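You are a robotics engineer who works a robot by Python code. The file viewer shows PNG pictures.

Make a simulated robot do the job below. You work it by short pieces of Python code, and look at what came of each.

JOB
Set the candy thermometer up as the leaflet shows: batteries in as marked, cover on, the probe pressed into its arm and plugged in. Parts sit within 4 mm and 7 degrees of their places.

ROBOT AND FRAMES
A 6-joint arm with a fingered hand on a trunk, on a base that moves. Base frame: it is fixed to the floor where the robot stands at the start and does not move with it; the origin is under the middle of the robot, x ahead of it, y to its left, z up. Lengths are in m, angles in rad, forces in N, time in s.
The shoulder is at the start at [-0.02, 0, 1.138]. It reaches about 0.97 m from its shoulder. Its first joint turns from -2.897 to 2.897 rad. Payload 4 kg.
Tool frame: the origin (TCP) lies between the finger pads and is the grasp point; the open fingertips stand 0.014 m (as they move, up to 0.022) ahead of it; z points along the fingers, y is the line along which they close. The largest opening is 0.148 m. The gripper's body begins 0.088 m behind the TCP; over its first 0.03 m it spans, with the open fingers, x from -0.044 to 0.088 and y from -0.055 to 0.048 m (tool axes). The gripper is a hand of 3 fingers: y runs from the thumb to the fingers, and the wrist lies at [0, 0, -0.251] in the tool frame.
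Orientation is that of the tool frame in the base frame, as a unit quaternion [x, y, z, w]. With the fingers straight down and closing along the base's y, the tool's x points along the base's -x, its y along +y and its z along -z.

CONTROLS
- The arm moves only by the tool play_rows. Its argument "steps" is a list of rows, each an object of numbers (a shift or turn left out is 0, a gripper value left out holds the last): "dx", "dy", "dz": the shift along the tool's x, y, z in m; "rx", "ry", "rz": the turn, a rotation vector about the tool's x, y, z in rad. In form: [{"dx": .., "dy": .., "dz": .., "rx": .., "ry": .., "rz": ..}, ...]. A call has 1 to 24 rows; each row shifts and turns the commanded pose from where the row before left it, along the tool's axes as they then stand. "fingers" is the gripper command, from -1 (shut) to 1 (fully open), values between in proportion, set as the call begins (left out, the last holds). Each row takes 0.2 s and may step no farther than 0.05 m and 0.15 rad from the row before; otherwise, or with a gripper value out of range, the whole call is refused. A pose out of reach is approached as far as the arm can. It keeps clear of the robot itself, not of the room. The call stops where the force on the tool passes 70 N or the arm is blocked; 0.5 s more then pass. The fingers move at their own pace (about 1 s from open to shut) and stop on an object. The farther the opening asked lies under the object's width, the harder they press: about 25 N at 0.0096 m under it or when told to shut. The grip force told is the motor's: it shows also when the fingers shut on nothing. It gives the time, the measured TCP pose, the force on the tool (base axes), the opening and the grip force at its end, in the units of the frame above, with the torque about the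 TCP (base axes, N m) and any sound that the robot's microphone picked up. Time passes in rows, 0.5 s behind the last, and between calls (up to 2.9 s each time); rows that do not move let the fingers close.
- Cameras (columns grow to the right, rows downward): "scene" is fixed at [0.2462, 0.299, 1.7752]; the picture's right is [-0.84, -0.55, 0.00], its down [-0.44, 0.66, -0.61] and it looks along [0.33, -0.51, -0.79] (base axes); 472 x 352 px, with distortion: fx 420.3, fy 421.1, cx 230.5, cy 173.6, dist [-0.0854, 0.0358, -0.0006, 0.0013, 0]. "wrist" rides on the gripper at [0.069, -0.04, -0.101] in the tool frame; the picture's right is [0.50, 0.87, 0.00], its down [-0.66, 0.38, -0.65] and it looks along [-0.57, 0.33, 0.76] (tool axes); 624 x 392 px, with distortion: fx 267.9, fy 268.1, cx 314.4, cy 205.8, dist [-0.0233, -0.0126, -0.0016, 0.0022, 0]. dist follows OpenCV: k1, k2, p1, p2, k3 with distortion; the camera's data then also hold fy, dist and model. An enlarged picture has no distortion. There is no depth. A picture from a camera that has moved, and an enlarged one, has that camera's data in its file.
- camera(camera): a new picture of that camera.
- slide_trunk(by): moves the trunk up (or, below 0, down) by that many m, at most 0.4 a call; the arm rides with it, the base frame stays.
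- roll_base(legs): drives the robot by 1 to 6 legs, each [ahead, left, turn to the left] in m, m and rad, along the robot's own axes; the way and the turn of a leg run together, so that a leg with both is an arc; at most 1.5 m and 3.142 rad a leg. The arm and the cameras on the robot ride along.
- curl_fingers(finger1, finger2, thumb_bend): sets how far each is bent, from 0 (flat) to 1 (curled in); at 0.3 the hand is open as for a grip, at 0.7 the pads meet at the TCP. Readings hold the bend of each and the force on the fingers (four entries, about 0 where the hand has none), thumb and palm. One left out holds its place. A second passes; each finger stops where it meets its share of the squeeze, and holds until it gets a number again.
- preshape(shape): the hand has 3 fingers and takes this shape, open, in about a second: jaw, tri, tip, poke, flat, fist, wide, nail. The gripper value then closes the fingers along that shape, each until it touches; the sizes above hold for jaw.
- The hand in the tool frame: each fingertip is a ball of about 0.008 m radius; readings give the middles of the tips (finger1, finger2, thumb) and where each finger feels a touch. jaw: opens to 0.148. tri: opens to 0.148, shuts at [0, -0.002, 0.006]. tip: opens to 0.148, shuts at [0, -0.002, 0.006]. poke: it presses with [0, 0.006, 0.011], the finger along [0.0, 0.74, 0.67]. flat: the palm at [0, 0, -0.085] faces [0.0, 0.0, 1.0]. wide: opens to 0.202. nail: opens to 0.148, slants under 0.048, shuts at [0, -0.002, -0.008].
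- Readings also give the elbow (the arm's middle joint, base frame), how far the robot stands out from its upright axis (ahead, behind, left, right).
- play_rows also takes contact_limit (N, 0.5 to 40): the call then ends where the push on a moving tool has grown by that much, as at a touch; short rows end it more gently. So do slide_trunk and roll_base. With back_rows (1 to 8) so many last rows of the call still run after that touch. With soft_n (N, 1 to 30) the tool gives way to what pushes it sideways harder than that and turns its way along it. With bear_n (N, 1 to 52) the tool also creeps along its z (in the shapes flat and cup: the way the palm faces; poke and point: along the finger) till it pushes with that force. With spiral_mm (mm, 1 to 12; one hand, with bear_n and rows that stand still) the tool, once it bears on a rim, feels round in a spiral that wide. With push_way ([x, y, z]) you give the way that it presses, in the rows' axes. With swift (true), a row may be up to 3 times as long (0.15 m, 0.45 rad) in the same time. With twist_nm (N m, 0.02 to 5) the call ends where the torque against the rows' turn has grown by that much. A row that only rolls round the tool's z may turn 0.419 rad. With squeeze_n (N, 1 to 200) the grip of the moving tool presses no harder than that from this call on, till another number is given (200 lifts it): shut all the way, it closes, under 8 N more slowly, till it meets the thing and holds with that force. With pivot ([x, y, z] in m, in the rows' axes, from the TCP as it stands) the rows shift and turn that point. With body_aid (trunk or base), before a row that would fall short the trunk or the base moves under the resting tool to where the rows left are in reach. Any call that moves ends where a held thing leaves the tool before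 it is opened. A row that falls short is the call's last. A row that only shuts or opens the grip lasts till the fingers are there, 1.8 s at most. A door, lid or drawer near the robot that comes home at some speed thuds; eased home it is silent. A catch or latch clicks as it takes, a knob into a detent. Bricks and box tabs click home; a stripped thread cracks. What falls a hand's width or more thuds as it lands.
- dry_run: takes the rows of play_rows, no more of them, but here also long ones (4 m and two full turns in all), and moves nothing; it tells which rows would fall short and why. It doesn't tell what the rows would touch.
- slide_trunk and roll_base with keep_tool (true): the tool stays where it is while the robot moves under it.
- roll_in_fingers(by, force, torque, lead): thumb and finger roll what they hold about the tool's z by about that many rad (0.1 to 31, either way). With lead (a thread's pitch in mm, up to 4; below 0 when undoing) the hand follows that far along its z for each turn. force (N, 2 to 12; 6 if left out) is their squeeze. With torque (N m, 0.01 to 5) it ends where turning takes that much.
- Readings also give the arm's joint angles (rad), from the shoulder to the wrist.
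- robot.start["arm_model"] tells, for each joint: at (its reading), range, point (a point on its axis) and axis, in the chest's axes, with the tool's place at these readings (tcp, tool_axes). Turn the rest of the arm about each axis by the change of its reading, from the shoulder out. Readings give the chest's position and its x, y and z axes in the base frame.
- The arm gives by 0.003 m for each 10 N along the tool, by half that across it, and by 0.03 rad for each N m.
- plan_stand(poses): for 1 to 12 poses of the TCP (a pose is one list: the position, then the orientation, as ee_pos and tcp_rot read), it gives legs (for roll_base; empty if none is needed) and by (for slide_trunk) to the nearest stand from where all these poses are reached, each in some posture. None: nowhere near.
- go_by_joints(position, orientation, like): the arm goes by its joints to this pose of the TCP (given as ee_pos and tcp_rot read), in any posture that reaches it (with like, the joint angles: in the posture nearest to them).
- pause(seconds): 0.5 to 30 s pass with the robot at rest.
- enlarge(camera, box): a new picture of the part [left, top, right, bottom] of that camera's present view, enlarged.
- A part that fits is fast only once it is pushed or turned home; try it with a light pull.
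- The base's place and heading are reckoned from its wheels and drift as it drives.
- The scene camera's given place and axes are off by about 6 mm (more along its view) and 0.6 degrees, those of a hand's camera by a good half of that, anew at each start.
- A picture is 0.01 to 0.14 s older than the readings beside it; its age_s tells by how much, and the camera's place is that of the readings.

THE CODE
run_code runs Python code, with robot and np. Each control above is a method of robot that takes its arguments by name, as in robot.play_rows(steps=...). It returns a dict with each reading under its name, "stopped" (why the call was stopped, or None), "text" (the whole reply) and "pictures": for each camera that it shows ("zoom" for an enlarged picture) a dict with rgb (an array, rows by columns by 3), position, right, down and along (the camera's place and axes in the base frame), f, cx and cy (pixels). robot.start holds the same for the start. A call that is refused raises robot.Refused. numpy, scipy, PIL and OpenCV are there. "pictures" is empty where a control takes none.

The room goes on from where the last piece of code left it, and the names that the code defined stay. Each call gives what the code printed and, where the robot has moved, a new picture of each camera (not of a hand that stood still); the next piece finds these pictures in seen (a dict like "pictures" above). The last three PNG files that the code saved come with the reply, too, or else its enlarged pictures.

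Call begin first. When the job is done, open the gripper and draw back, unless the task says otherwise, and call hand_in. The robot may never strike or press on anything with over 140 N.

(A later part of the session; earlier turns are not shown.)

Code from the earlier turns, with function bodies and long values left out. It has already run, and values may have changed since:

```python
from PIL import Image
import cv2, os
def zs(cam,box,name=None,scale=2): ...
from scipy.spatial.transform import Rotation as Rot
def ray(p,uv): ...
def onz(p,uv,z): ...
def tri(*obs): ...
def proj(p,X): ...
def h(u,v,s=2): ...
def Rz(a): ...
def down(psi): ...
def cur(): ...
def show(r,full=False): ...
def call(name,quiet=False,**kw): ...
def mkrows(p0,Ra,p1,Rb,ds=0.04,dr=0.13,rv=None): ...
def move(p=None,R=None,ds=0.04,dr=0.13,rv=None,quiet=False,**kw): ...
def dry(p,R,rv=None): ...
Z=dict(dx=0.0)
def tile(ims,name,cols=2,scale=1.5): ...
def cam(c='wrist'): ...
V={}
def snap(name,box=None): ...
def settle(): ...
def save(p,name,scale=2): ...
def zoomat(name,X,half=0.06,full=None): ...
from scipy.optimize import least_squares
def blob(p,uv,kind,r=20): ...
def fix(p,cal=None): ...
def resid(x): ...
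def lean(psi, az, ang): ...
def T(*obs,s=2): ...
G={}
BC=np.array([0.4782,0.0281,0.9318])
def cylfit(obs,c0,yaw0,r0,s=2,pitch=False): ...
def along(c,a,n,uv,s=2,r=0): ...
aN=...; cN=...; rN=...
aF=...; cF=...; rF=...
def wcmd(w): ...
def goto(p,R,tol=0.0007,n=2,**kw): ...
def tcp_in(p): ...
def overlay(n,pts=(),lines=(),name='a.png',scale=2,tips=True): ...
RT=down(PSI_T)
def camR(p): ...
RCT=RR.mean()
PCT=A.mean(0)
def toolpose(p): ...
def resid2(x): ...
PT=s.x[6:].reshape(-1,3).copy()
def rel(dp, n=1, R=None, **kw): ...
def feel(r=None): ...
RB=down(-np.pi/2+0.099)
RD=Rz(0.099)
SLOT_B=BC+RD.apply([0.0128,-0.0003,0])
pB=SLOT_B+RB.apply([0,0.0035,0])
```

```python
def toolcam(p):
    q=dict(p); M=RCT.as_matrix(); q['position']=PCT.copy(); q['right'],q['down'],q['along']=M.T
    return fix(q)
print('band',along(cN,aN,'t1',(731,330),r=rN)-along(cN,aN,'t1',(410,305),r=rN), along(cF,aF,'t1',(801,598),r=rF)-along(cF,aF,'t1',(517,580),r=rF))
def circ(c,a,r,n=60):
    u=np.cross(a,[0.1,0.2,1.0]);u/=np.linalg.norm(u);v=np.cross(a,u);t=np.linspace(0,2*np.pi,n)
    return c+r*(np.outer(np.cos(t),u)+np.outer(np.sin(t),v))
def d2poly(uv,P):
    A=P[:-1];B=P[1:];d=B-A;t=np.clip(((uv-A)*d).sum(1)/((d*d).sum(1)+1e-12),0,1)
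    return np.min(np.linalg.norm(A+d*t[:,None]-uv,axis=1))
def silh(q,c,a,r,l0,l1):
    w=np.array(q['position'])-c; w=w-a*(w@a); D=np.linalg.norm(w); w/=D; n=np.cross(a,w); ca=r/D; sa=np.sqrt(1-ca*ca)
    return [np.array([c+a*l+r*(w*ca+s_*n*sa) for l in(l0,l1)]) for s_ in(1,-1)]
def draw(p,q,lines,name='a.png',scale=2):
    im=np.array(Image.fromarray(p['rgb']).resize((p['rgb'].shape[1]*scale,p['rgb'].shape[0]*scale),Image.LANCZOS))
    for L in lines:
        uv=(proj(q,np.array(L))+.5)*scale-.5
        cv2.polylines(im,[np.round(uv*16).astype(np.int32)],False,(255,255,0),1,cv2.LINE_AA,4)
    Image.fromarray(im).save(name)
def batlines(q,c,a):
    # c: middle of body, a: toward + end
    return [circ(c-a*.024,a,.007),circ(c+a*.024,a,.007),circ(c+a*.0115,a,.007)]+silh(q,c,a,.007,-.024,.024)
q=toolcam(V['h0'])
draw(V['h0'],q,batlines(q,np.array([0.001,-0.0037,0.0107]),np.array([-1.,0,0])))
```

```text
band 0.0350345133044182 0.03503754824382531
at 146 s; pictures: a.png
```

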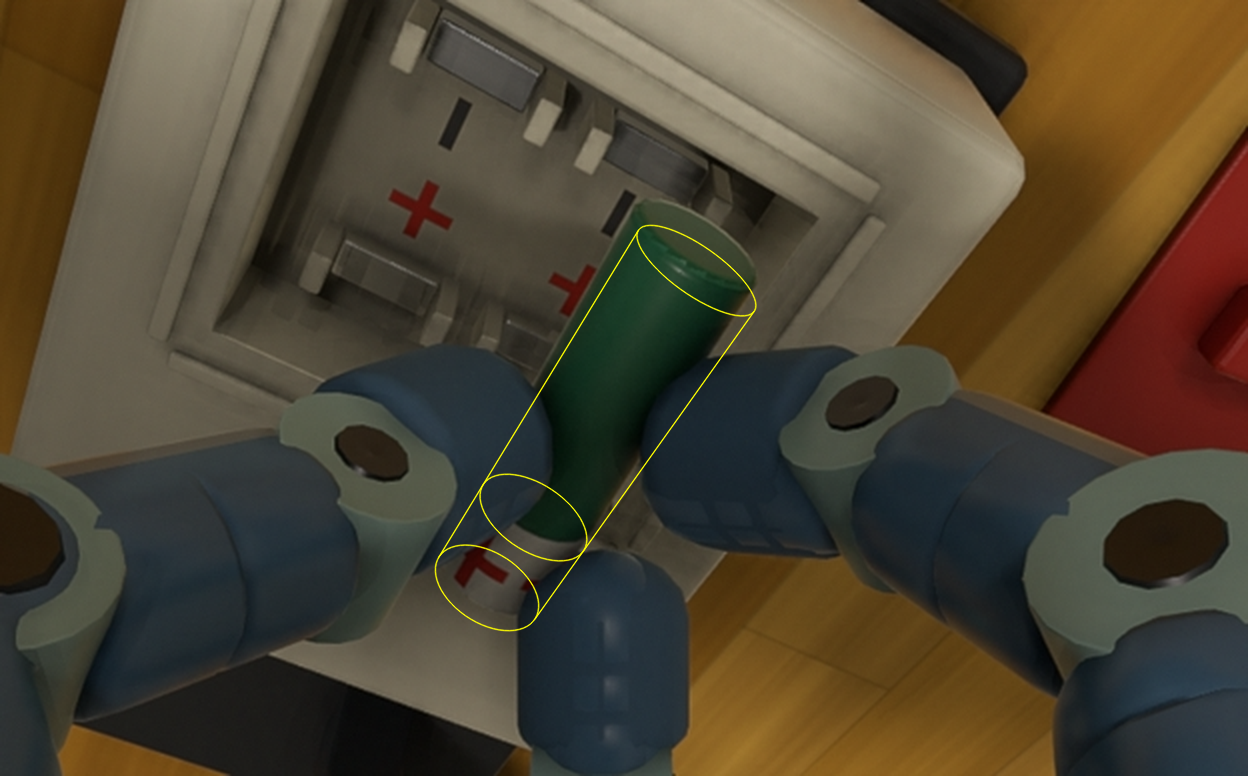

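```python
def fitbat(p,near,band,far,sil,s=2,x0=(0.002,-0.0037,0.0107,0,0)):
    q=toolcam(p)
    def geo(x):
        a=-Rot.from_rotvec([0,x[4],x[3]]).apply([1,0,0]); return np.array(x[:3]),a
    def f(x):
        c,a=geo(x); o=[]
        for pts,l,r in((near,-.0237,.0068),(band,.0112,.007),(far,.0235,.0068)):
            P=proj(q,circ(c+a*l,a,r,120)); o+=[d2poly(np.array(h(*uv,s)),P) for uv in pts]
        S=[proj(q,L) for L in silh(q,c,a,.007,-.03,.03)]
        o+=[min(d2poly(np.array(h(*uv,s)),P) for P in S) for uv in sil]
        return np.array(o)
    r=least_squares(f,x0,x_scale=[.001,.001,.001,.02,.02],diff_step=None); print(r.x,r.fun.round(1))
    return geo(r.x)
cb,ab=fitbat(V['h0'],[(637,205),(665,199),(705,217),(740,246),(756,275),(742,292)],[(520,528),(550,540),(578,541)],[(475,603),(500,612)],[(600,268),(570,325),(540,380),(735,318),(712,352),(620,488),(596,524)])
draw(V['h0'],q,batlines(q,cb,ab))
def regpose(p,pts,uvs,s=2,rot=True):
    # pose correction (world shift + yaw) of known points so that they match the picture
    q=fix(p); pts=np.array(pts); m=pts.mean(0)
    def f(x):
        P=Rz(x[3]).apply(pts-m)+m+x[:3]
        return np.r_[(proj(q,P)-np.array([h(*uv,s) for uv in uvs])).ravel(),x[3]/0.02,x[2]/0.002]
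    r=least_squares(f,np.zeros(4),x_scale=[.001,.001,.001,.01]); print('reg',r.x,r.fun.round(1)); return r.x
dx=regpose(V['h0'],[PT[1],G['c2'],G['c4']*[1,1,0]+[0,-0.0012,0.9318],G['Ao-'],G['Ao+']],[(420,209),(818,217),(216,329),(408,47),(316,272)])
tp,tR=toolpose(V['h0'])
Cw=tp+tR.apply(cb+ab*0.001); print('battery mid',Cw,'slot',SLOT_B+dx[:3],'axis',RD.inv().apply(tR.apply(ab)))
```

```text
[ 0.0045 -0.005   0.0088 -0.0273  0.0222] [0.4 1.1 0.9 0.2 1.  1.3 0.2 0.7 0.3 1.2 0.4 0.2 1.2 1.8 0.6 0.6 0.6 0.4]
reg [-0.0005  0.0001  0.0014  0.0028] [ 1.4 -0.1  0.1 -0.7 -0.8 -1.1 -0.   1.5 -0.6  0.2  0.1  0.7]
battery mid [0.4881 0.0325 0.9662] slot [0.4905 0.0292 0.9332] axis [ 0.0202 -0.9997 -0.016 ]
at 146 s; pictures: a.png
```

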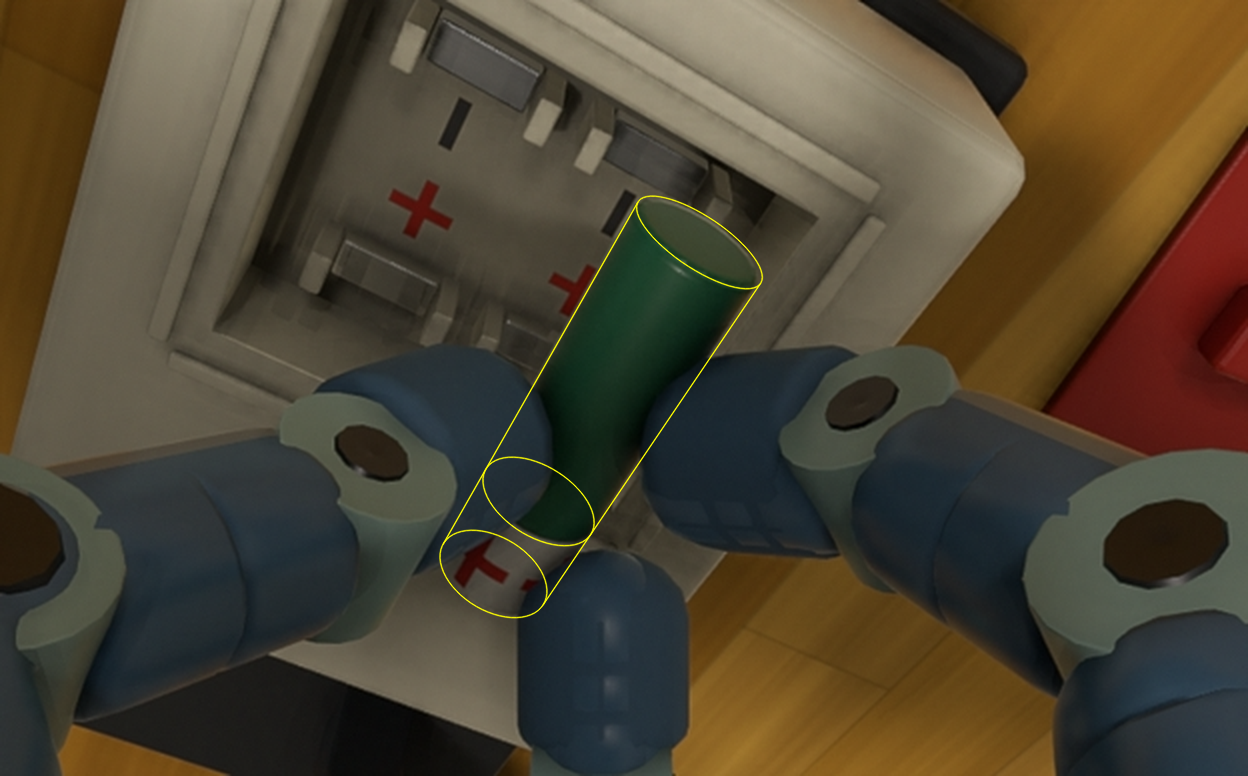

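```python
def relR(dp,dyaw=0,rv=None,n=1,**kw):
    p0,Ra=cur(); rv=np.array([0,0,dyaw]) if rv is None else np.array(rv)
    rows=mkrows(p0,Ra,p0+np.array(dp),Rot.from_rotvec(rv)*Ra,ds=max(1e-6,np.linalg.norm(dp))/n*1.0001,dr=0.1)
    return call('play_rows',steps=rows,**kw)
relR([0.0024,-0.0033,-0.010],-0.02,n=3)
rel([0,0,-0.013],8,contact_limit=2.5); settle(); feel()
snap('h1',[230,70,400,250]); save(V['h1'],'a.png')
```

```text
t 146.6 pos [0.498, 0.0266, 0.9651] q [0.68, 0.734, 0.001, 0.003] F [-0.2, 0.5, 0.0] M [0.03, -0.02, -0.01] w 0.0181 g 5.3 stop None
t 148.5 pos [0.4976, 0.0278, 0.9504] q [0.68, 0.734, 0.001, 0.003] F [-0.1, -0.5, -0.3] M [0.02, -0.03, -0.03] w 0.0181 g 4.7 stop None
  ff [2.8, 2.9, 0.0, 0.1, 5.5, 0.0] tips [[0.0115, 0.0085, 0.0042], [-0.0128, 0.0085, 0.0046], [0.0, -0.0138, 0.005]] touch [[0.0123, 0.0024, 0.0119], [-0.0144, 0.0025, 0.0131], [-0.0004, -0.0108, 0.0085]] mean [0.29, 0.05, 0.0] bend [0.68, 0.66, 0.66] []
at 149 s; pictures: scene, wrist, a.png
```

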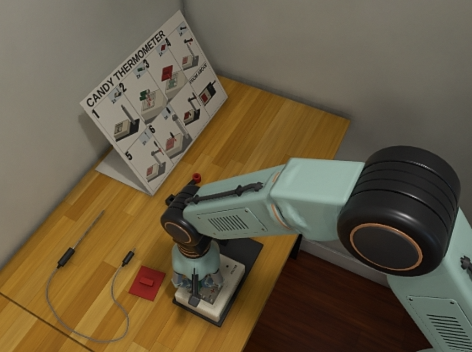

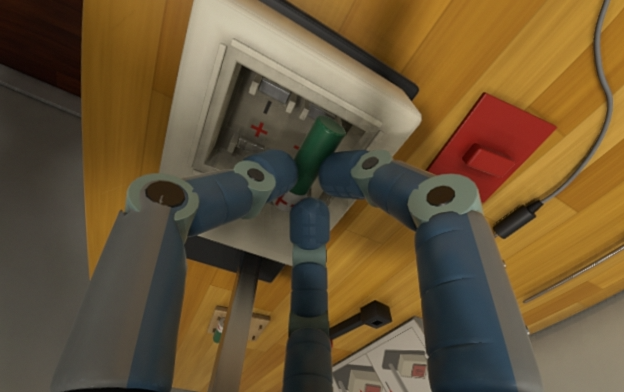

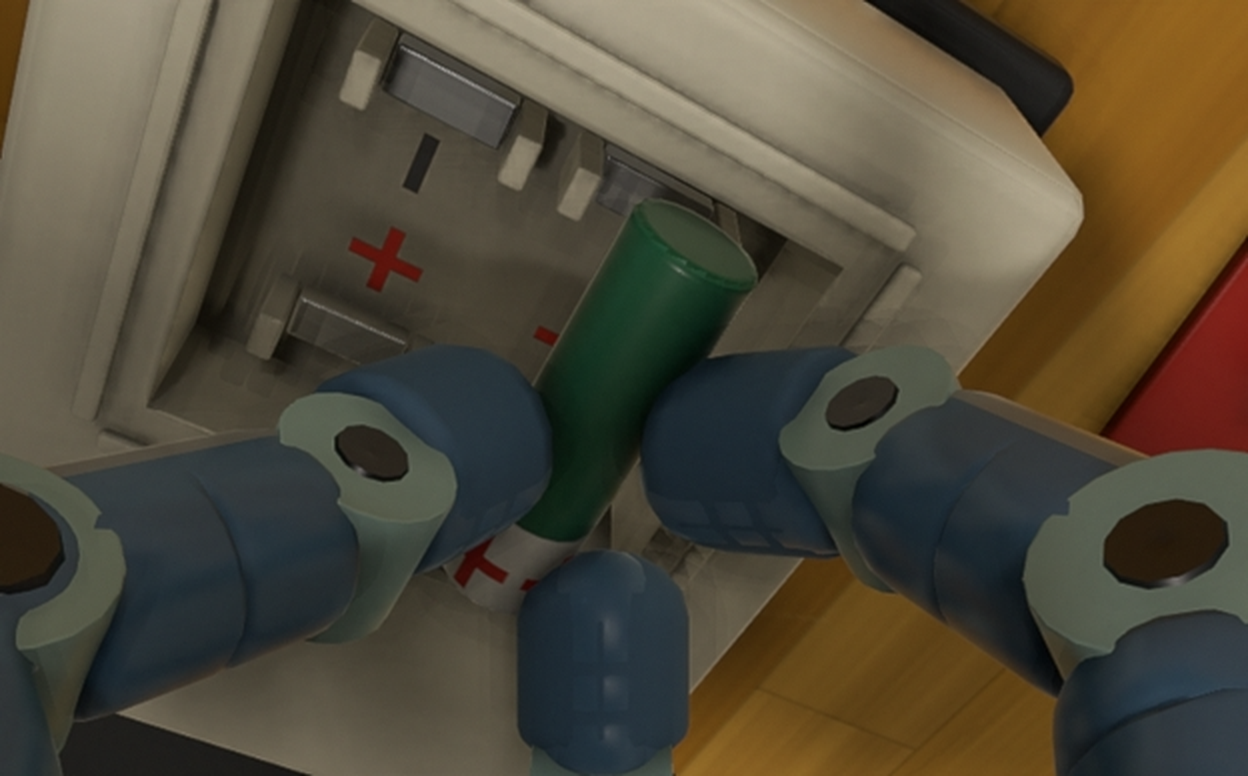

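```python
G['c4']=G['c4']*[1,1,0]+[0,-0.0012,0.9318]
def status(n,pts,uvs,slot):
    dx=regpose(V[n],pts,uvs); tp,tR=toolpose(V[n])
    Cw=tp+tR.apply(cb+ab*0.001); e=RD.inv().apply(Cw-slot-dx[:3])
    print('battery rel slot (dev frame, mm)',(e*1000).round(1),'axis',(RD*Rz(dx[3])).inv().apply(tR.apply(ab))); return e
e=status('h1',[PT[1],G['c2'],G['c4'],G['Ao-'],G['Ao+']],[(385,259),(843,267),(148,405),(360,82),(265,335)],SLOT_B)
```

```text
reg [0.0005 0.0001 0.0013 0.0032] [ 1.2  0.  -0.  -0.3 -0.3 -1.  -0.2  0.6 -0.7  0.6  0.2  0.7]
battery rel slot (dev frame, mm) [0.1 0.5 9.4] axis [ 0.0018 -0.9998 -0.0203]
at 149 s; pictures: none, as the robot has not moved
```

```python
rel([0,-0.0003,-0.014],18,contact_limit=2.5); feel(); settle(); feel()
snap('h2',[230,70,400,250]); save(V['h2'],'a.png')
```

```text
t 152.6 pos [0.4963, 0.0276, 0.9403] q [0.68, 0.734, 0.001, 0.003] F [-0.3, 0.3, 1.1] M [0.0, 0.03, -0.01] w 0.0176 g 5.1 stop stopped in row 15: the force on the tool changed by as much as was asked; the commanded pose now lies on the row's line, as far along as the tool got
  ff [1.2, 1.8, 0.0, 0.0, 3.6, 0.1] tips [[0.0114, 0.0078, 0.0037], [-0.0115, 0.0076, 0.0054], [-0.0004, -0.014, 0.0047]] touch [[0.0107, 0.0037, 0.0128], [-0.0114, 0.0021, 0.0129], [0.0002, -0.01, 0.0091]] mean None bend [0.68, 0.68, 0.65] []
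  ff [1.4, 1.7, 0.0, 0.0, 3.6, 0.0] tips [[0.0114, 0.0078, 0.0037], [-0.0115, 0.0076, 0.0054], [-0.0004, -0.014, 0.0047]] touch [[0.0106, 0.0032, 0.0128], [-0.0104, 0.0018, 0.0128], [0.0001, -0.0103, 0.0096]] mean [-0.62, 0.37, 0.45] bend [0.68, 0.68, 0.65] []
at 153 s; pictures: scene, wrist, a.png
```

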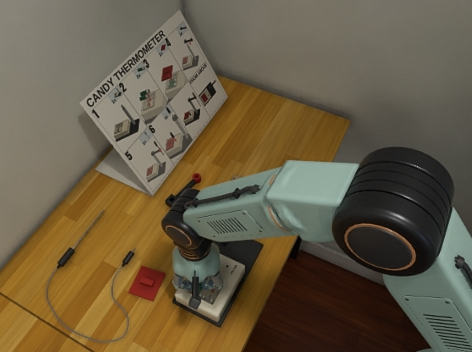

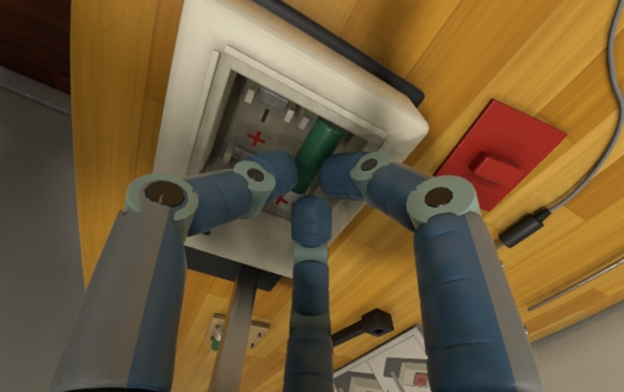

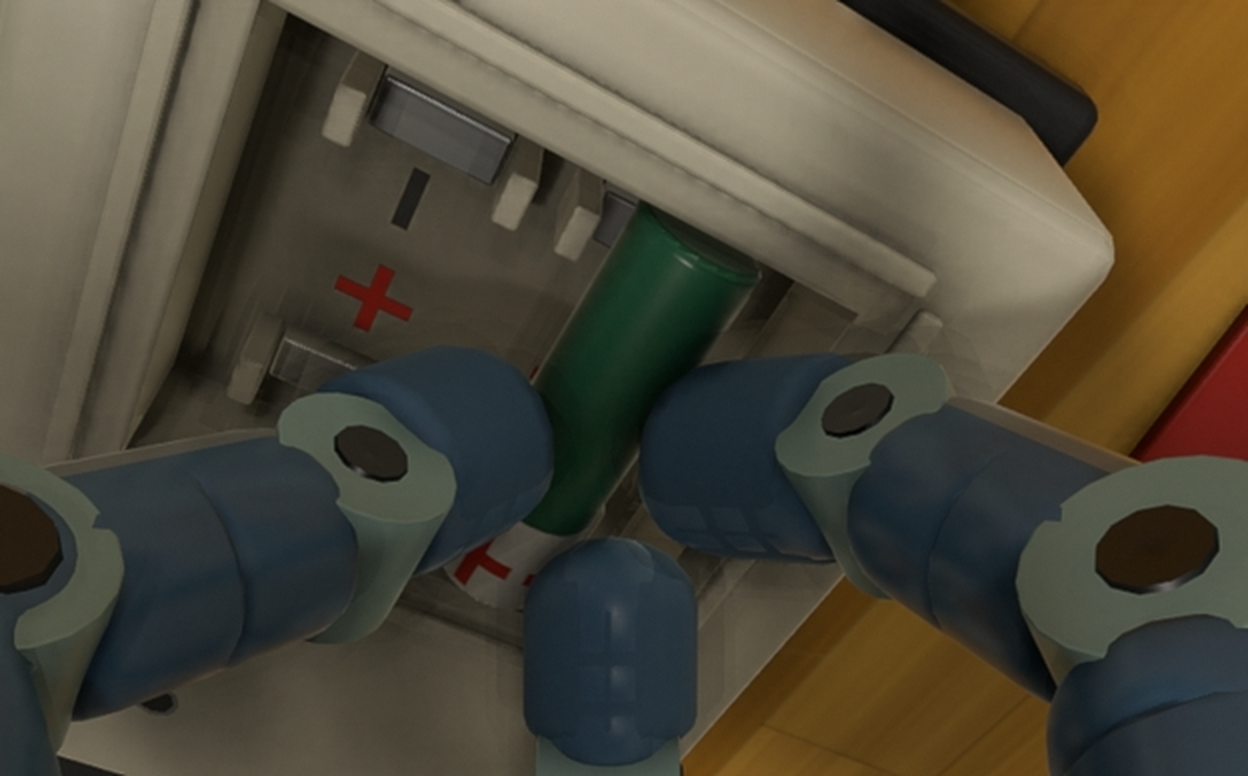

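```python
r=call('curl_fingers',thumb_bend=0.615); show(r,1)
snap('h3',[230,70,400,250]); save(V['h3'],'a.png')
```

```text
t 154.0 pos [0.4982, 0.0261, 0.9409] q [0.68, 0.733, 0.001, 0.003] F [1.1, 0.2, 0.7] M [0.0, -0.01, 0.01] w 0.0155 g 0.5 stop None
time: 154.0
ee_pos: [0.4982, 0.0261, 0.9409]
tcp_rot: [0.68, 0.733, 0.001, 0.003]
ft_force: [1.1, 0.2, 0.7]
mean force: [0.81, 0.09, 0.08]
moment: [0.0, -0.01, 0.01]
gripper_width: 0.0155
grip_force: 0.5
shape: fingers
bend: [0.69, 0.69, 0.61]
finger forces: [0.9, 0.6, 0.0, 0.0, 0.1, 0.1]
fingertips: [[0.0111, 0.0061, 0.0036], [-0.0107, 0.006, 0.0034], [0.0, -0.0226, 0.0051]]
touch: [[0.0112, 0.001, 0.0119], [-0.0107, 0.0004, 0.0123], -]
joint angles: [-0.052, 0.515, 0.0, 1.752, -0.012, 0.749, -0.012]
elbow: [0.2343, 0.0127, 1.4143]
trunk travel left (down, up): [-0.286, 0.03]
robot x, y, heading: [-0.0027, 0.0004, -0.0]
stands out: [0.546, 0.269, 0.357, 0.26]
chest position: [-0.0508, 0.0001, 1.1416]
chest axes: [[0.9929, 0.0, -0.1187], [0.0, 1.0, 0.0], [0.1187, 0.0, 0.9929]]
at 154 s; pictures: scene, wrist, a.png
```

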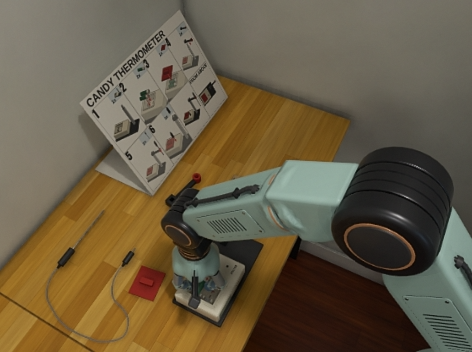

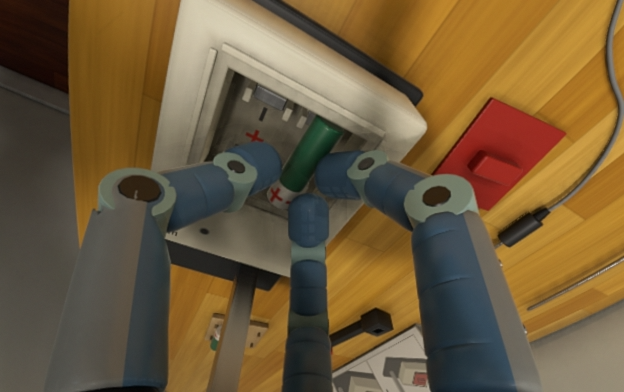

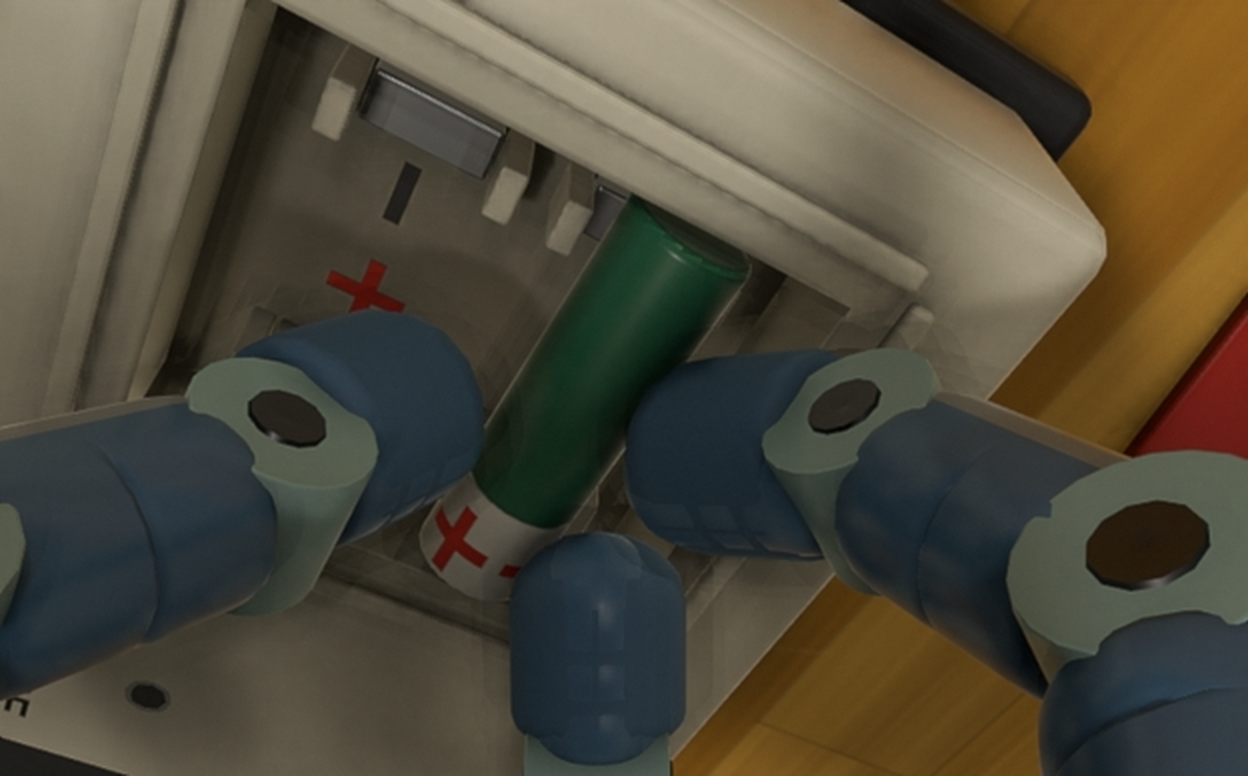

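```python
rel(RB.apply([0,0.0015,0])+[0,0,0.004],4); feel()
snap('h4',[230,70,400,250]); 
rel([0,0,0.025],5); feel()
snap('h5',[230,50,400,230]); save(V['h4'],'a.png');save(V['h5'],'b.png')
```

```text
t 155.1 pos [0.4979, 0.0274, 0.9413] q [0.68, 0.733, 0.001, 0.002] F [0.5, -0.1, 0.8] M [-0.04, -0.01, 0.0] w 0.0152 g 0.0 stop stopped in row 4: the held thing left the tool; the commanded pose is now the measured one
  ff [0.3, 0.2, 0.1, 0.0, 0.0, 0.0] tips [[0.0096, 0.0048, 0.0033], [-0.0112, 0.0048, 0.0028], [0.0, -0.0226, 0.0051]] touch None mean None bend [0.69, 0.69, 0.61] []
t 156.5 pos [0.4966, 0.0254, 0.9661] q [0.68, 0.733, 0.001, 0.002] F [-0.2, 0.8, -0.5] M [0.03, 0.02, -0.04] w 0.0167 g 0.1 stop None
  ff [0.0, 0.1, 0.1, 0.0, 0.1, 0.0] tips [[0.0096, 0.0048, 0.0033], [-0.0112, 0.0048, 0.0028], [0.0008, -0.0244, 0.0062]] touch None mean None bend [0.7, 0.69, 0.62] []
at 157 s; pictures: scene, wrist, a.png, b.png
```

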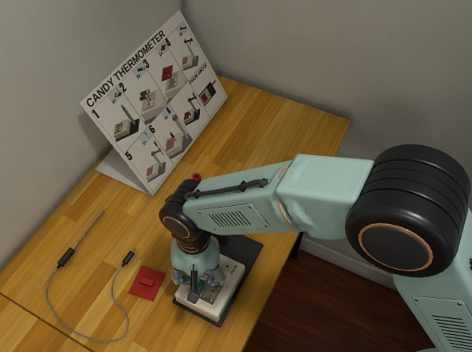

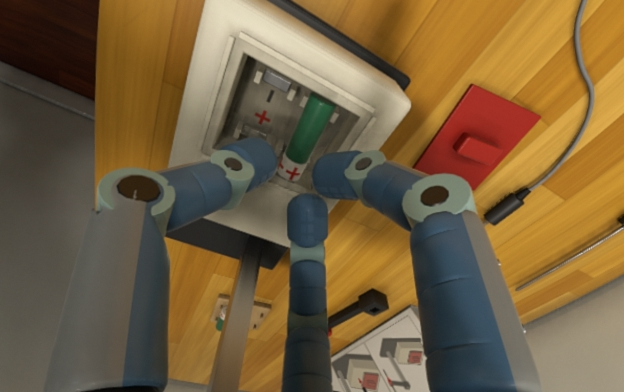

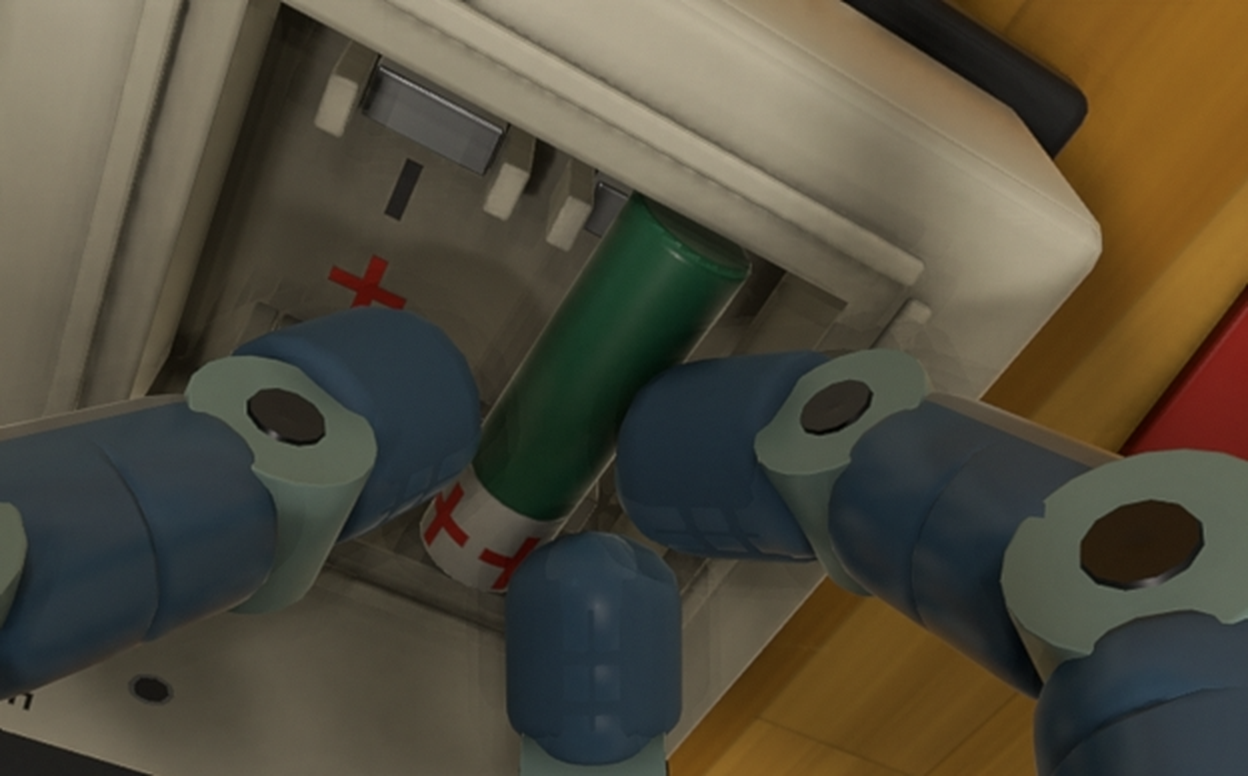

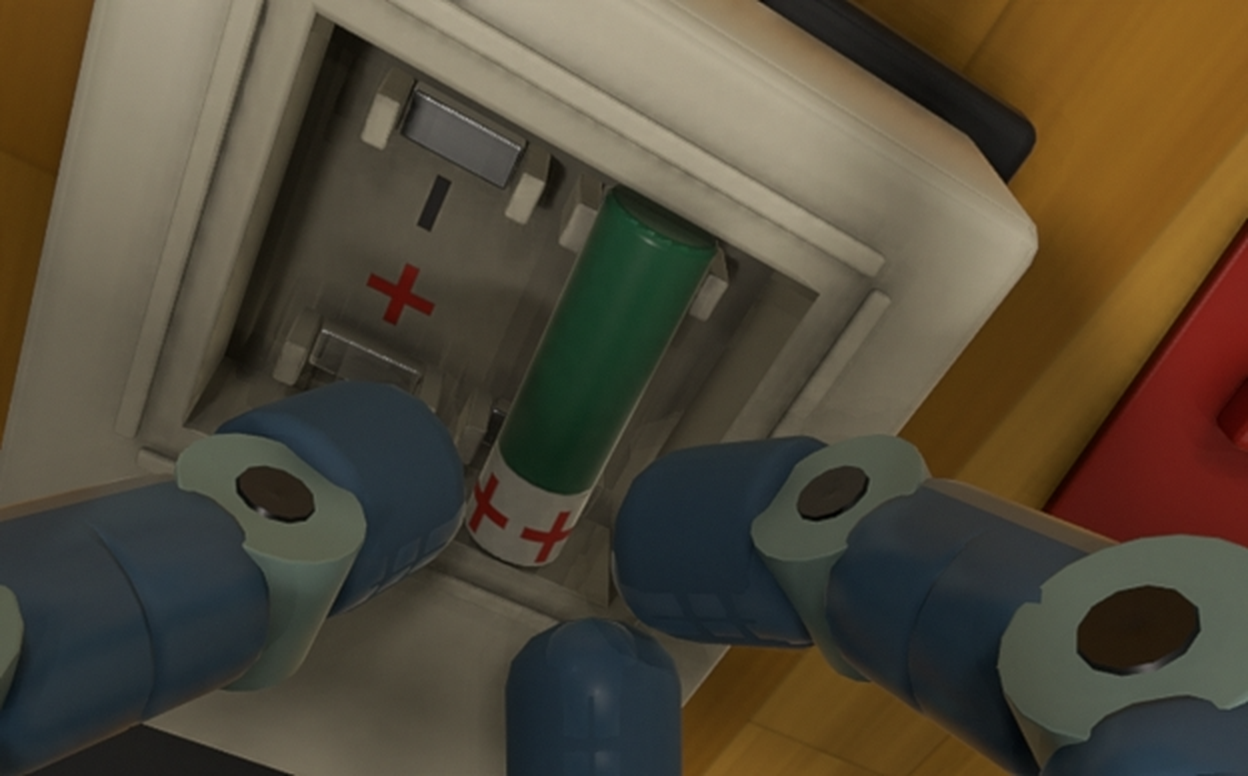

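```python
move([0.49,0.05,1.02],RB)
call('preshape',shape='jaw',quiet=True)
move([0.47,0.05,1.02],down(-0.3)); settle(); zoomat('i0',BC,0.04); save(V['i0'],'a.png')
move([0.47,0.05,1.02],down(-2.8)); settle(); zoomat('i1',BC,0.04); save(V['i1'],'b.png')
```

```text
t 160.7 pos [0.4914, 0.0506, 1.0219] q [0.671, 0.741, 0.0, 0.002] F [0.4, 0.2, -0.4] M [-0.01, 0.0, -0.01] w 0.0165 g 0.1 stop None
t 164.3 pos [0.4696, 0.051, 1.0194] q [0.148, 0.989, -0.001, 0.0] F [0.0, 0.4, 0.2] M [0.0, 0.02, 0.01] w 0.147 g 0.0 stop None
t 169.9 pos [0.4705, 0.0496, 1.0206] q [0.985, 0.17, 0.0, -0.002] F [0.7, 0.6, -0.5] M [-0.01, -0.01, -0.01] w 0.147 g 0.1 stop None
at 171 s; pictures: scene, wrist, a.png, b.png
```

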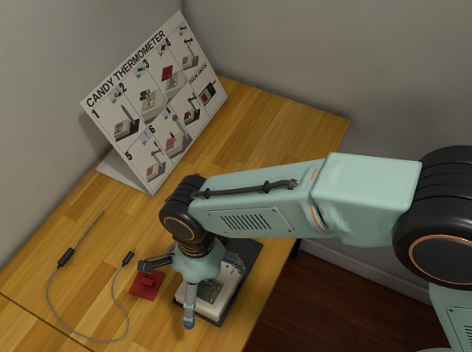

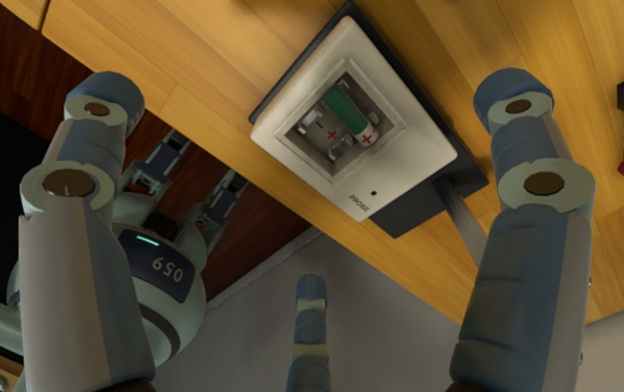

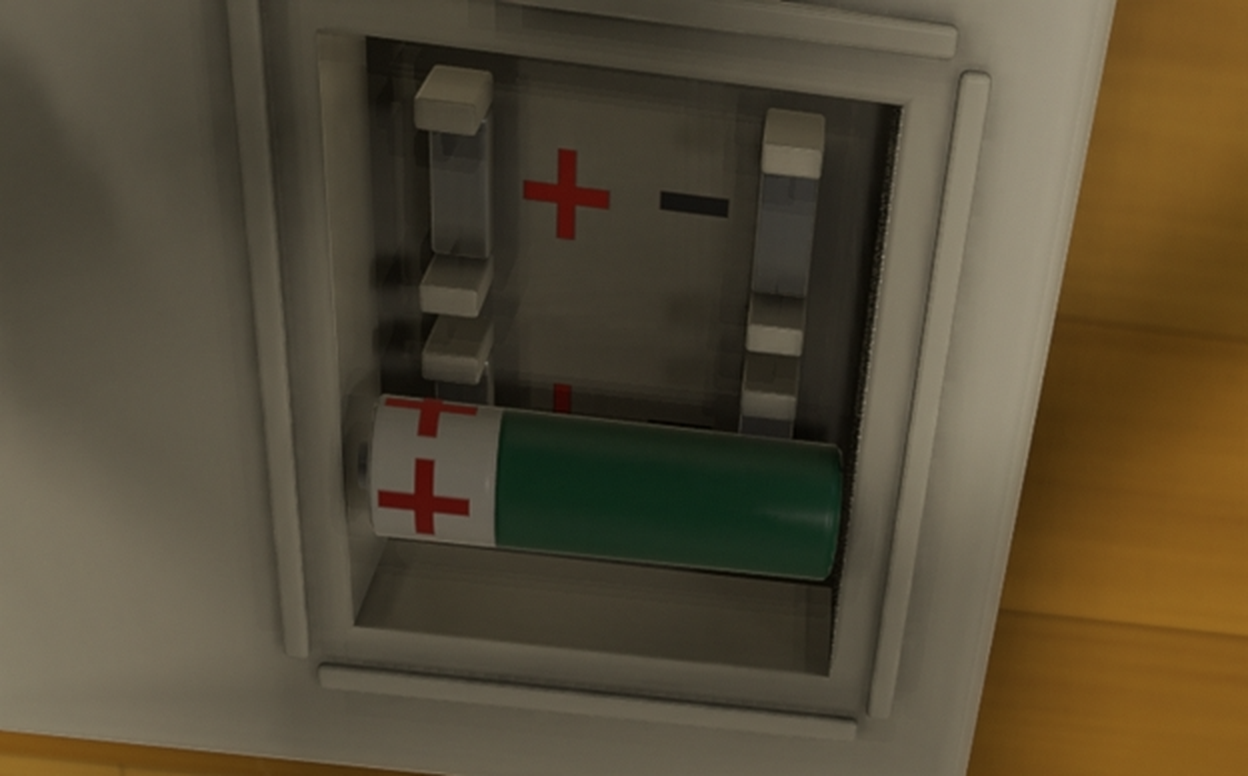

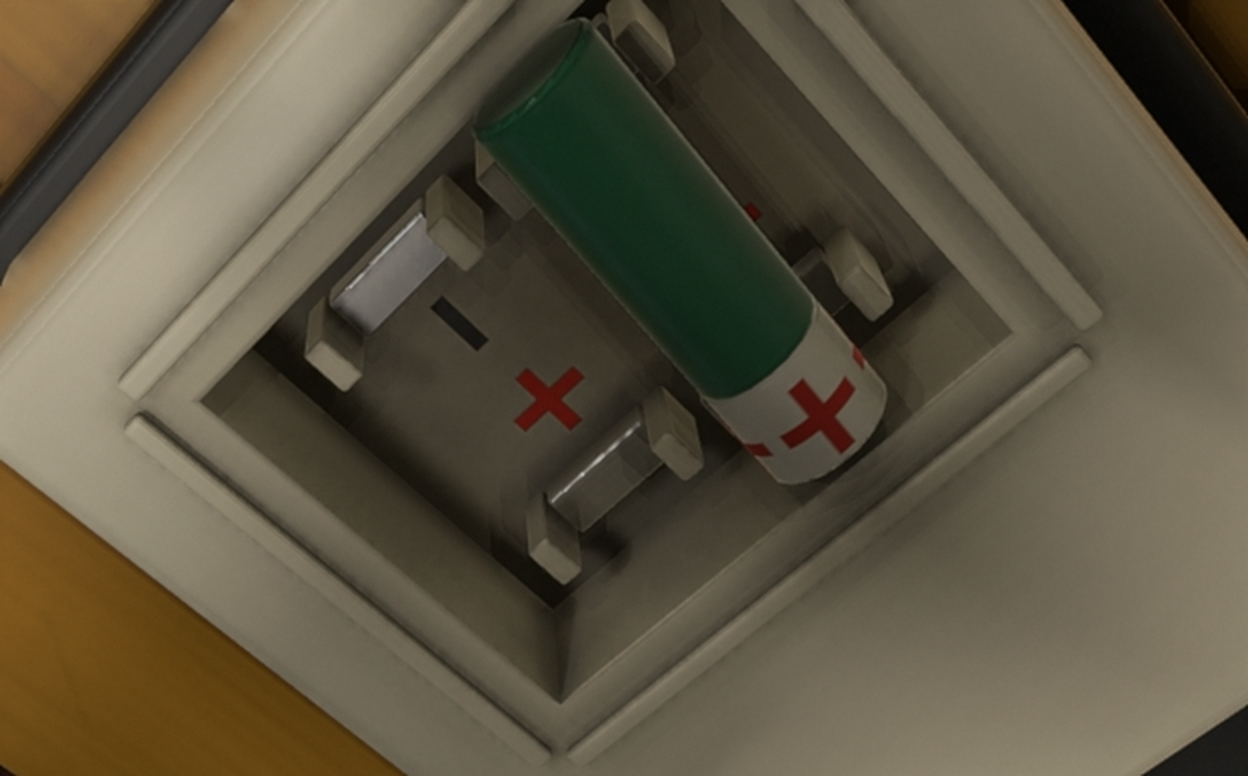

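```python
def cylfit2(obs,c0,yaw0,r=0.007,s=2):
    rays=[ray(fix(V[n]),h(*uv,s)) for n,uvs in obs for uv in uvs]
    def geo(x):
        a=np.array([np.cos(x[0])*np.cos(x[3]),np.sin(x[0])*np.cos(x[3]),np.sin(x[3])]); n=np.array([-np.sin(x[0]),np.cos(x[0]),0]); return np.array(c0)+n*x[1]+np.array([0,0,x[2]]),a
    def f(x):
        c,a=geo(x);o=[]
        for O,d in rays:
            m=np.cross(a,d); m/=np.linalg.norm(m); o.append(abs(np.dot(O-c,m))-r)
        return np.array(o)*1000
    R=least_squares(f,[yaw0,0,0,0],x_scale=[0.02,.001,.001,.02]); c,a=geo(R.x)
    print('c',c,'a',a,'res',R.fun.round(2)); return c,a
c_,a_=cylfit2([('i0',[(390,395),(502,409),(835,446),(380,536),(497,546),(820,579)]),('i1',[(592,22),(815,303),(883,383),(480,140),(703,395),(775,478)])],SLOT_B-[0,0,0.005],1.67)
print(RD.inv().apply(c_-BC)*1000,RD.inv().apply(a_))
for k,o in {'plusA':[('i0',(566,194)),('i1',(548,399))],'c3':[('i0',(354,625)),('i1',(1012,337))],'c4':[('i0',(318,33)),('i1',(560,701))],'c1':[('i0',(904,105)),('i1',(200,402))],'padA-':[('i0',(783,240)),('i1',(385,280))]}.items():
    X,e=T(*o); print(k,X,e,RD.inv().apply(X-BC)*1000)
```

```text
c [0.4908 0.0291 0.9312] a [-0.0553  0.9924 -0.1101] res [ 0.13  0.    0.08  0.15 -0.01  0.07  0.11 -0.26 -0.04  0.07 -0.12 -0.14]
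[12.6475 -0.2934 -0.6319] [ 0.0431  0.993  -0.1101]
plusA [0.4673 0.0214 0.9118] [0.0012 0.0012] [-11.4671  -5.6155 -19.9793]
c3 [0.5115 0.0058 0.9328] [0.0012 0.0012] [ 30.9055 -25.4834   1.0155]
c4 [ 0.4512 -0.0006  0.9318] [0.0015 0.0015] [-29.7256 -25.8686  -0.0386]
c1 [0.4455 0.0522 0.9321] [0.0009 0.0009] [-30.1588  27.1926   0.2994]
padA- [0.4644 0.0449 0.9183] [0.0017 0.0017] [-12.0368  18.0932 -13.4717]
at 171 s; pictures: none, as the robot has not moved
```

```python
move([SLOT_B[0],SLOT_B[1],1.0],RB,fingers=-0.97)
pp=SLOT_B+RD.apply([0,-0.002,0])
goto([pp[0],pp[1],0.960],RB); feel()
r=rel([0,0,-0.016],16,contact_limit=4); feel()
snap('j0',[230,70,400,250]); save(V['j0'],'a.png')
```

```text
t 176.6 pos [0.4901, 0.0297, 0.998] q [0.673, 0.74, -0.001, 0.0] F [-0.4, -0.5, 0.2] M [0.0, 0.0, 0.01] w 0.0844 g 0.0 stop None
t 179.0 pos [0.4919, 0.0263, 0.9588] q [0.669, 0.743, 0.003, 0.001] F [-0.2, -0.2, -0.6] M [-0.01, 0.0, 0.0] w 0.0016 g 0.1 stop None
  ff [0.0, 0.0, 0.0, 0.0, 0.0, 0.0] tips [[0.0085, 0.005, 0.0055], [-0.009, 0.0053, 0.0057], [0.0, -0.0105, 0.0054]] touch None mean None bend [0.69, 0.69, 0.69] []
t 182.3 pos [0.4912, 0.0262, 0.9481] q [0.669, 0.743, 0.003, 0.001] F [-0.6, 0.7, -0.1] M [0.03, 0.02, -0.01] w 0.0 g 7.3 stop stopped in row 14: the force on the tool changed by as much as was asked; the commanded pose now lies on the row's line, as far along as the tool got
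  ff [0.0, 0.0, 0.0, 0.0, 0.0, 0.0] tips [[0.006, 0.0035, 0.0079], [-0.0062, 0.0045, 0.0057], [0.0002, -0.007, 0.0059]] touch None mean None bend [0.7, 0.7, 0.7] []
at 183 s; pictures: scene, wrist, a.png
```

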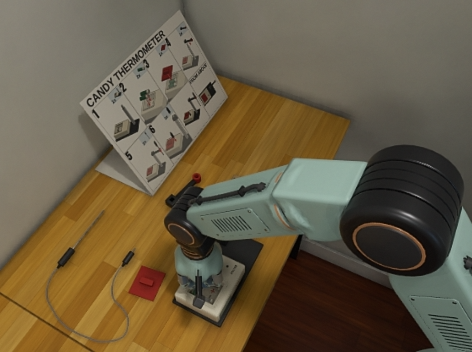

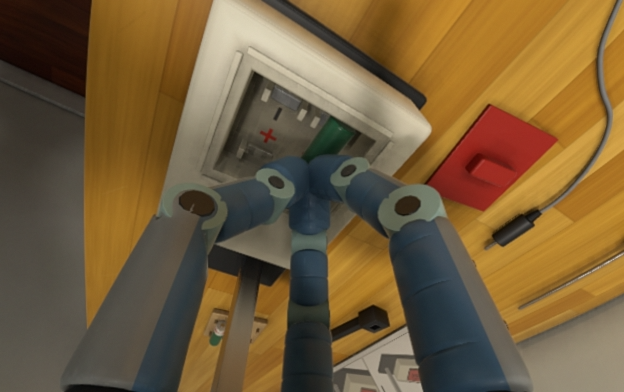

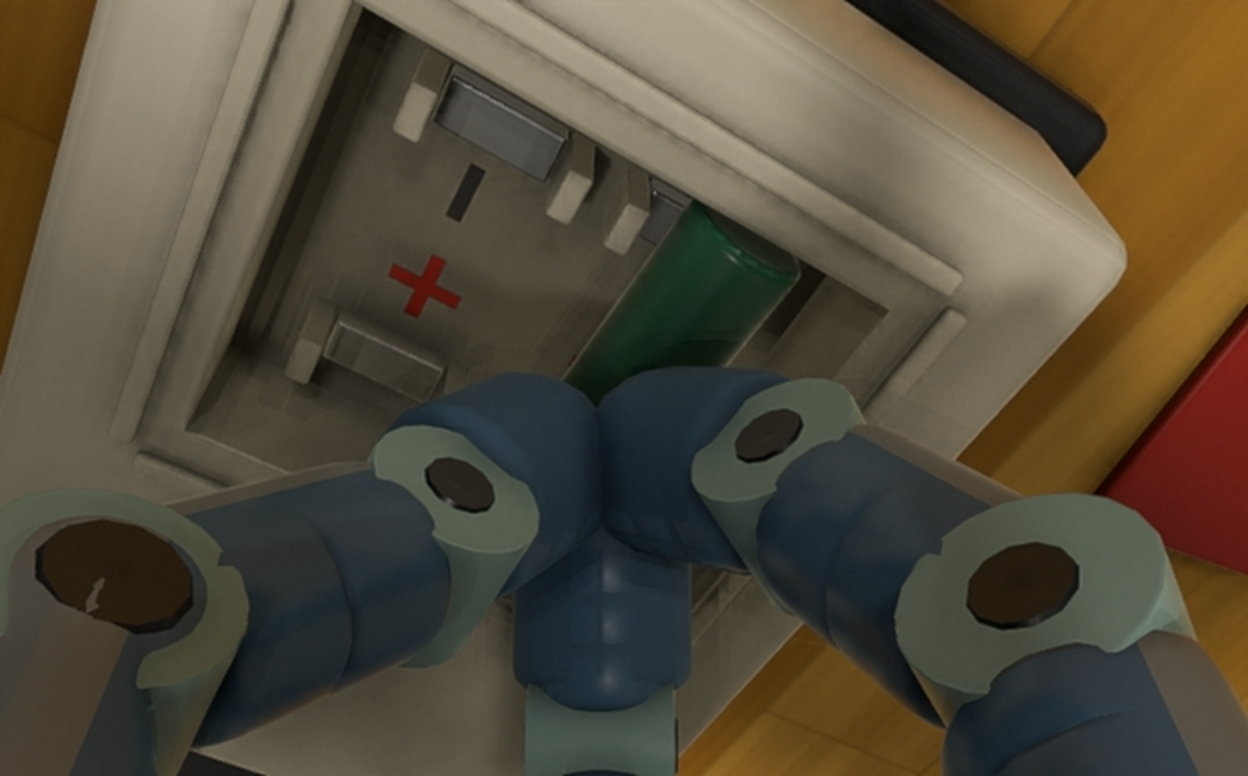

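```python
for i in range(4):
    r=rel([0,0,-0.003],4,contact_limit=15); feel()
    if r['stopped']: break
print(r['text'])
snap('j1',[230,70,400,250]); save(V['j1'],'a.png')
```

```text
t 186.7 pos [0.4916, 0.0258, 0.9479] q [0.669, 0.743, 0.003, 0.001] F [1.0, 0.0, 4.6] M [-0.02, -0.02, 0.0] w 0.0 g 7.5 stop None
  ff [0.0, 0.0, 0.0, 0.0, 0.1, 0.0] tips [[0.0064, 0.0031, 0.0061], [-0.0062, 0.0045, 0.0057], [0.0002, -0.007, 0.0059]] touch None mean None bend [0.7, 0.7, 0.7] []
t 187.8 pos [0.4927, 0.0269, 0.9455] q [0.669, 0.743, 0.004, 0.001] F [-0.3, -0.9, 6.1] M [-0.01, -0.01, 0.0] w 0.0 g 7.0 stop None
  ff [0.0, 0.0, 0.0, 0.0, 0.0, 0.0] tips [[0.0051, 0.0023, 0.0066], [-0.0061, 0.0039, 0.0071], [0.0002, -0.007, 0.0059]] touch None mean None bend [0.7, 0.7, 0.7] []
t 188.8 pos [0.4927, 0.0262, 0.9425] q [0.669, 0.743, 0.004, 0.001] F [-0.3, 0.8, 7.7] M [0.01, 0.01, -0.03] w 0.0 g 6.5 stop None
  ff [0.0, 0.0, 0.0, 0.0, 0.1, 0.0] tips [[0.006, 0.0027, 0.0061], [-0.0059, 0.0034, 0.0058], [0.0002, -0.007, 0.0059]] touch None mean None bend [0.7, 0.7, 0.7] ['heard: snap']
t 190.0 pos [0.4929, 0.0262, 0.9421] q [0.67, 0.742, 0.005, 0.002] F [1.6, 1.2, 14.4] M [0.02, -0.04, 0.04] w 0.0 g 7.3 stop None
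  ff [0.1, 0.1, 0.0, 0.0, 0.1, 0.0] tips [[0.006, 0.0027, 0.0061], [-0.0059, 0.0034, 0.0058], [0.0002, -0.007, 0.0059]] touch None mean None bend [0.7, 0.7, 0.7] []
time: 190.0
ee_pos: [0.4929, 0.0262, 0.9421]
tcp_rot: [0.67, 0.742, 0.005, 0.002]
ft_force: [1.6, 1.2, 14.4]
moment: [0.02, -0.04, 0.04]
gripper_width: 0.0
grip_force: 7.3
shape: jaw
bend: [0.7, 0.7, 0.7]
finger forces: [0.1, 0.1, 0.0, 0.0, 0.1, 0.0]
fingertips: [[0.006, 0.0027, 0.0061], [-0.0059, 0.0034, 0.0058], [0.0002, -0.007, 0.0059]]
joint angles: [-0.051, 0.503, 0.0, 1.773, -0.003, 0.738, -0.051]
elbow: [0.2278, 0.0096, 1.4184]
joints allow a turn about the tool's z of: [2.967, -2.967]
trunk travel left (down, up): [-0.286, 0.03]
robot x, y, heading: [-0.0027, 0.0004, -0.0]
stands out: [0.541, 0.269, 0.357, 0.26]
chest position: [-0.0514, -0.0001, 1.1426]
chest axes: [[0.993, 0.0001, -0.1178], [0.0, 1.0, 0.0001], [0.1178, 0.0, 0.993]]
at 190 s; pictures: scene, wrist, a.png
```

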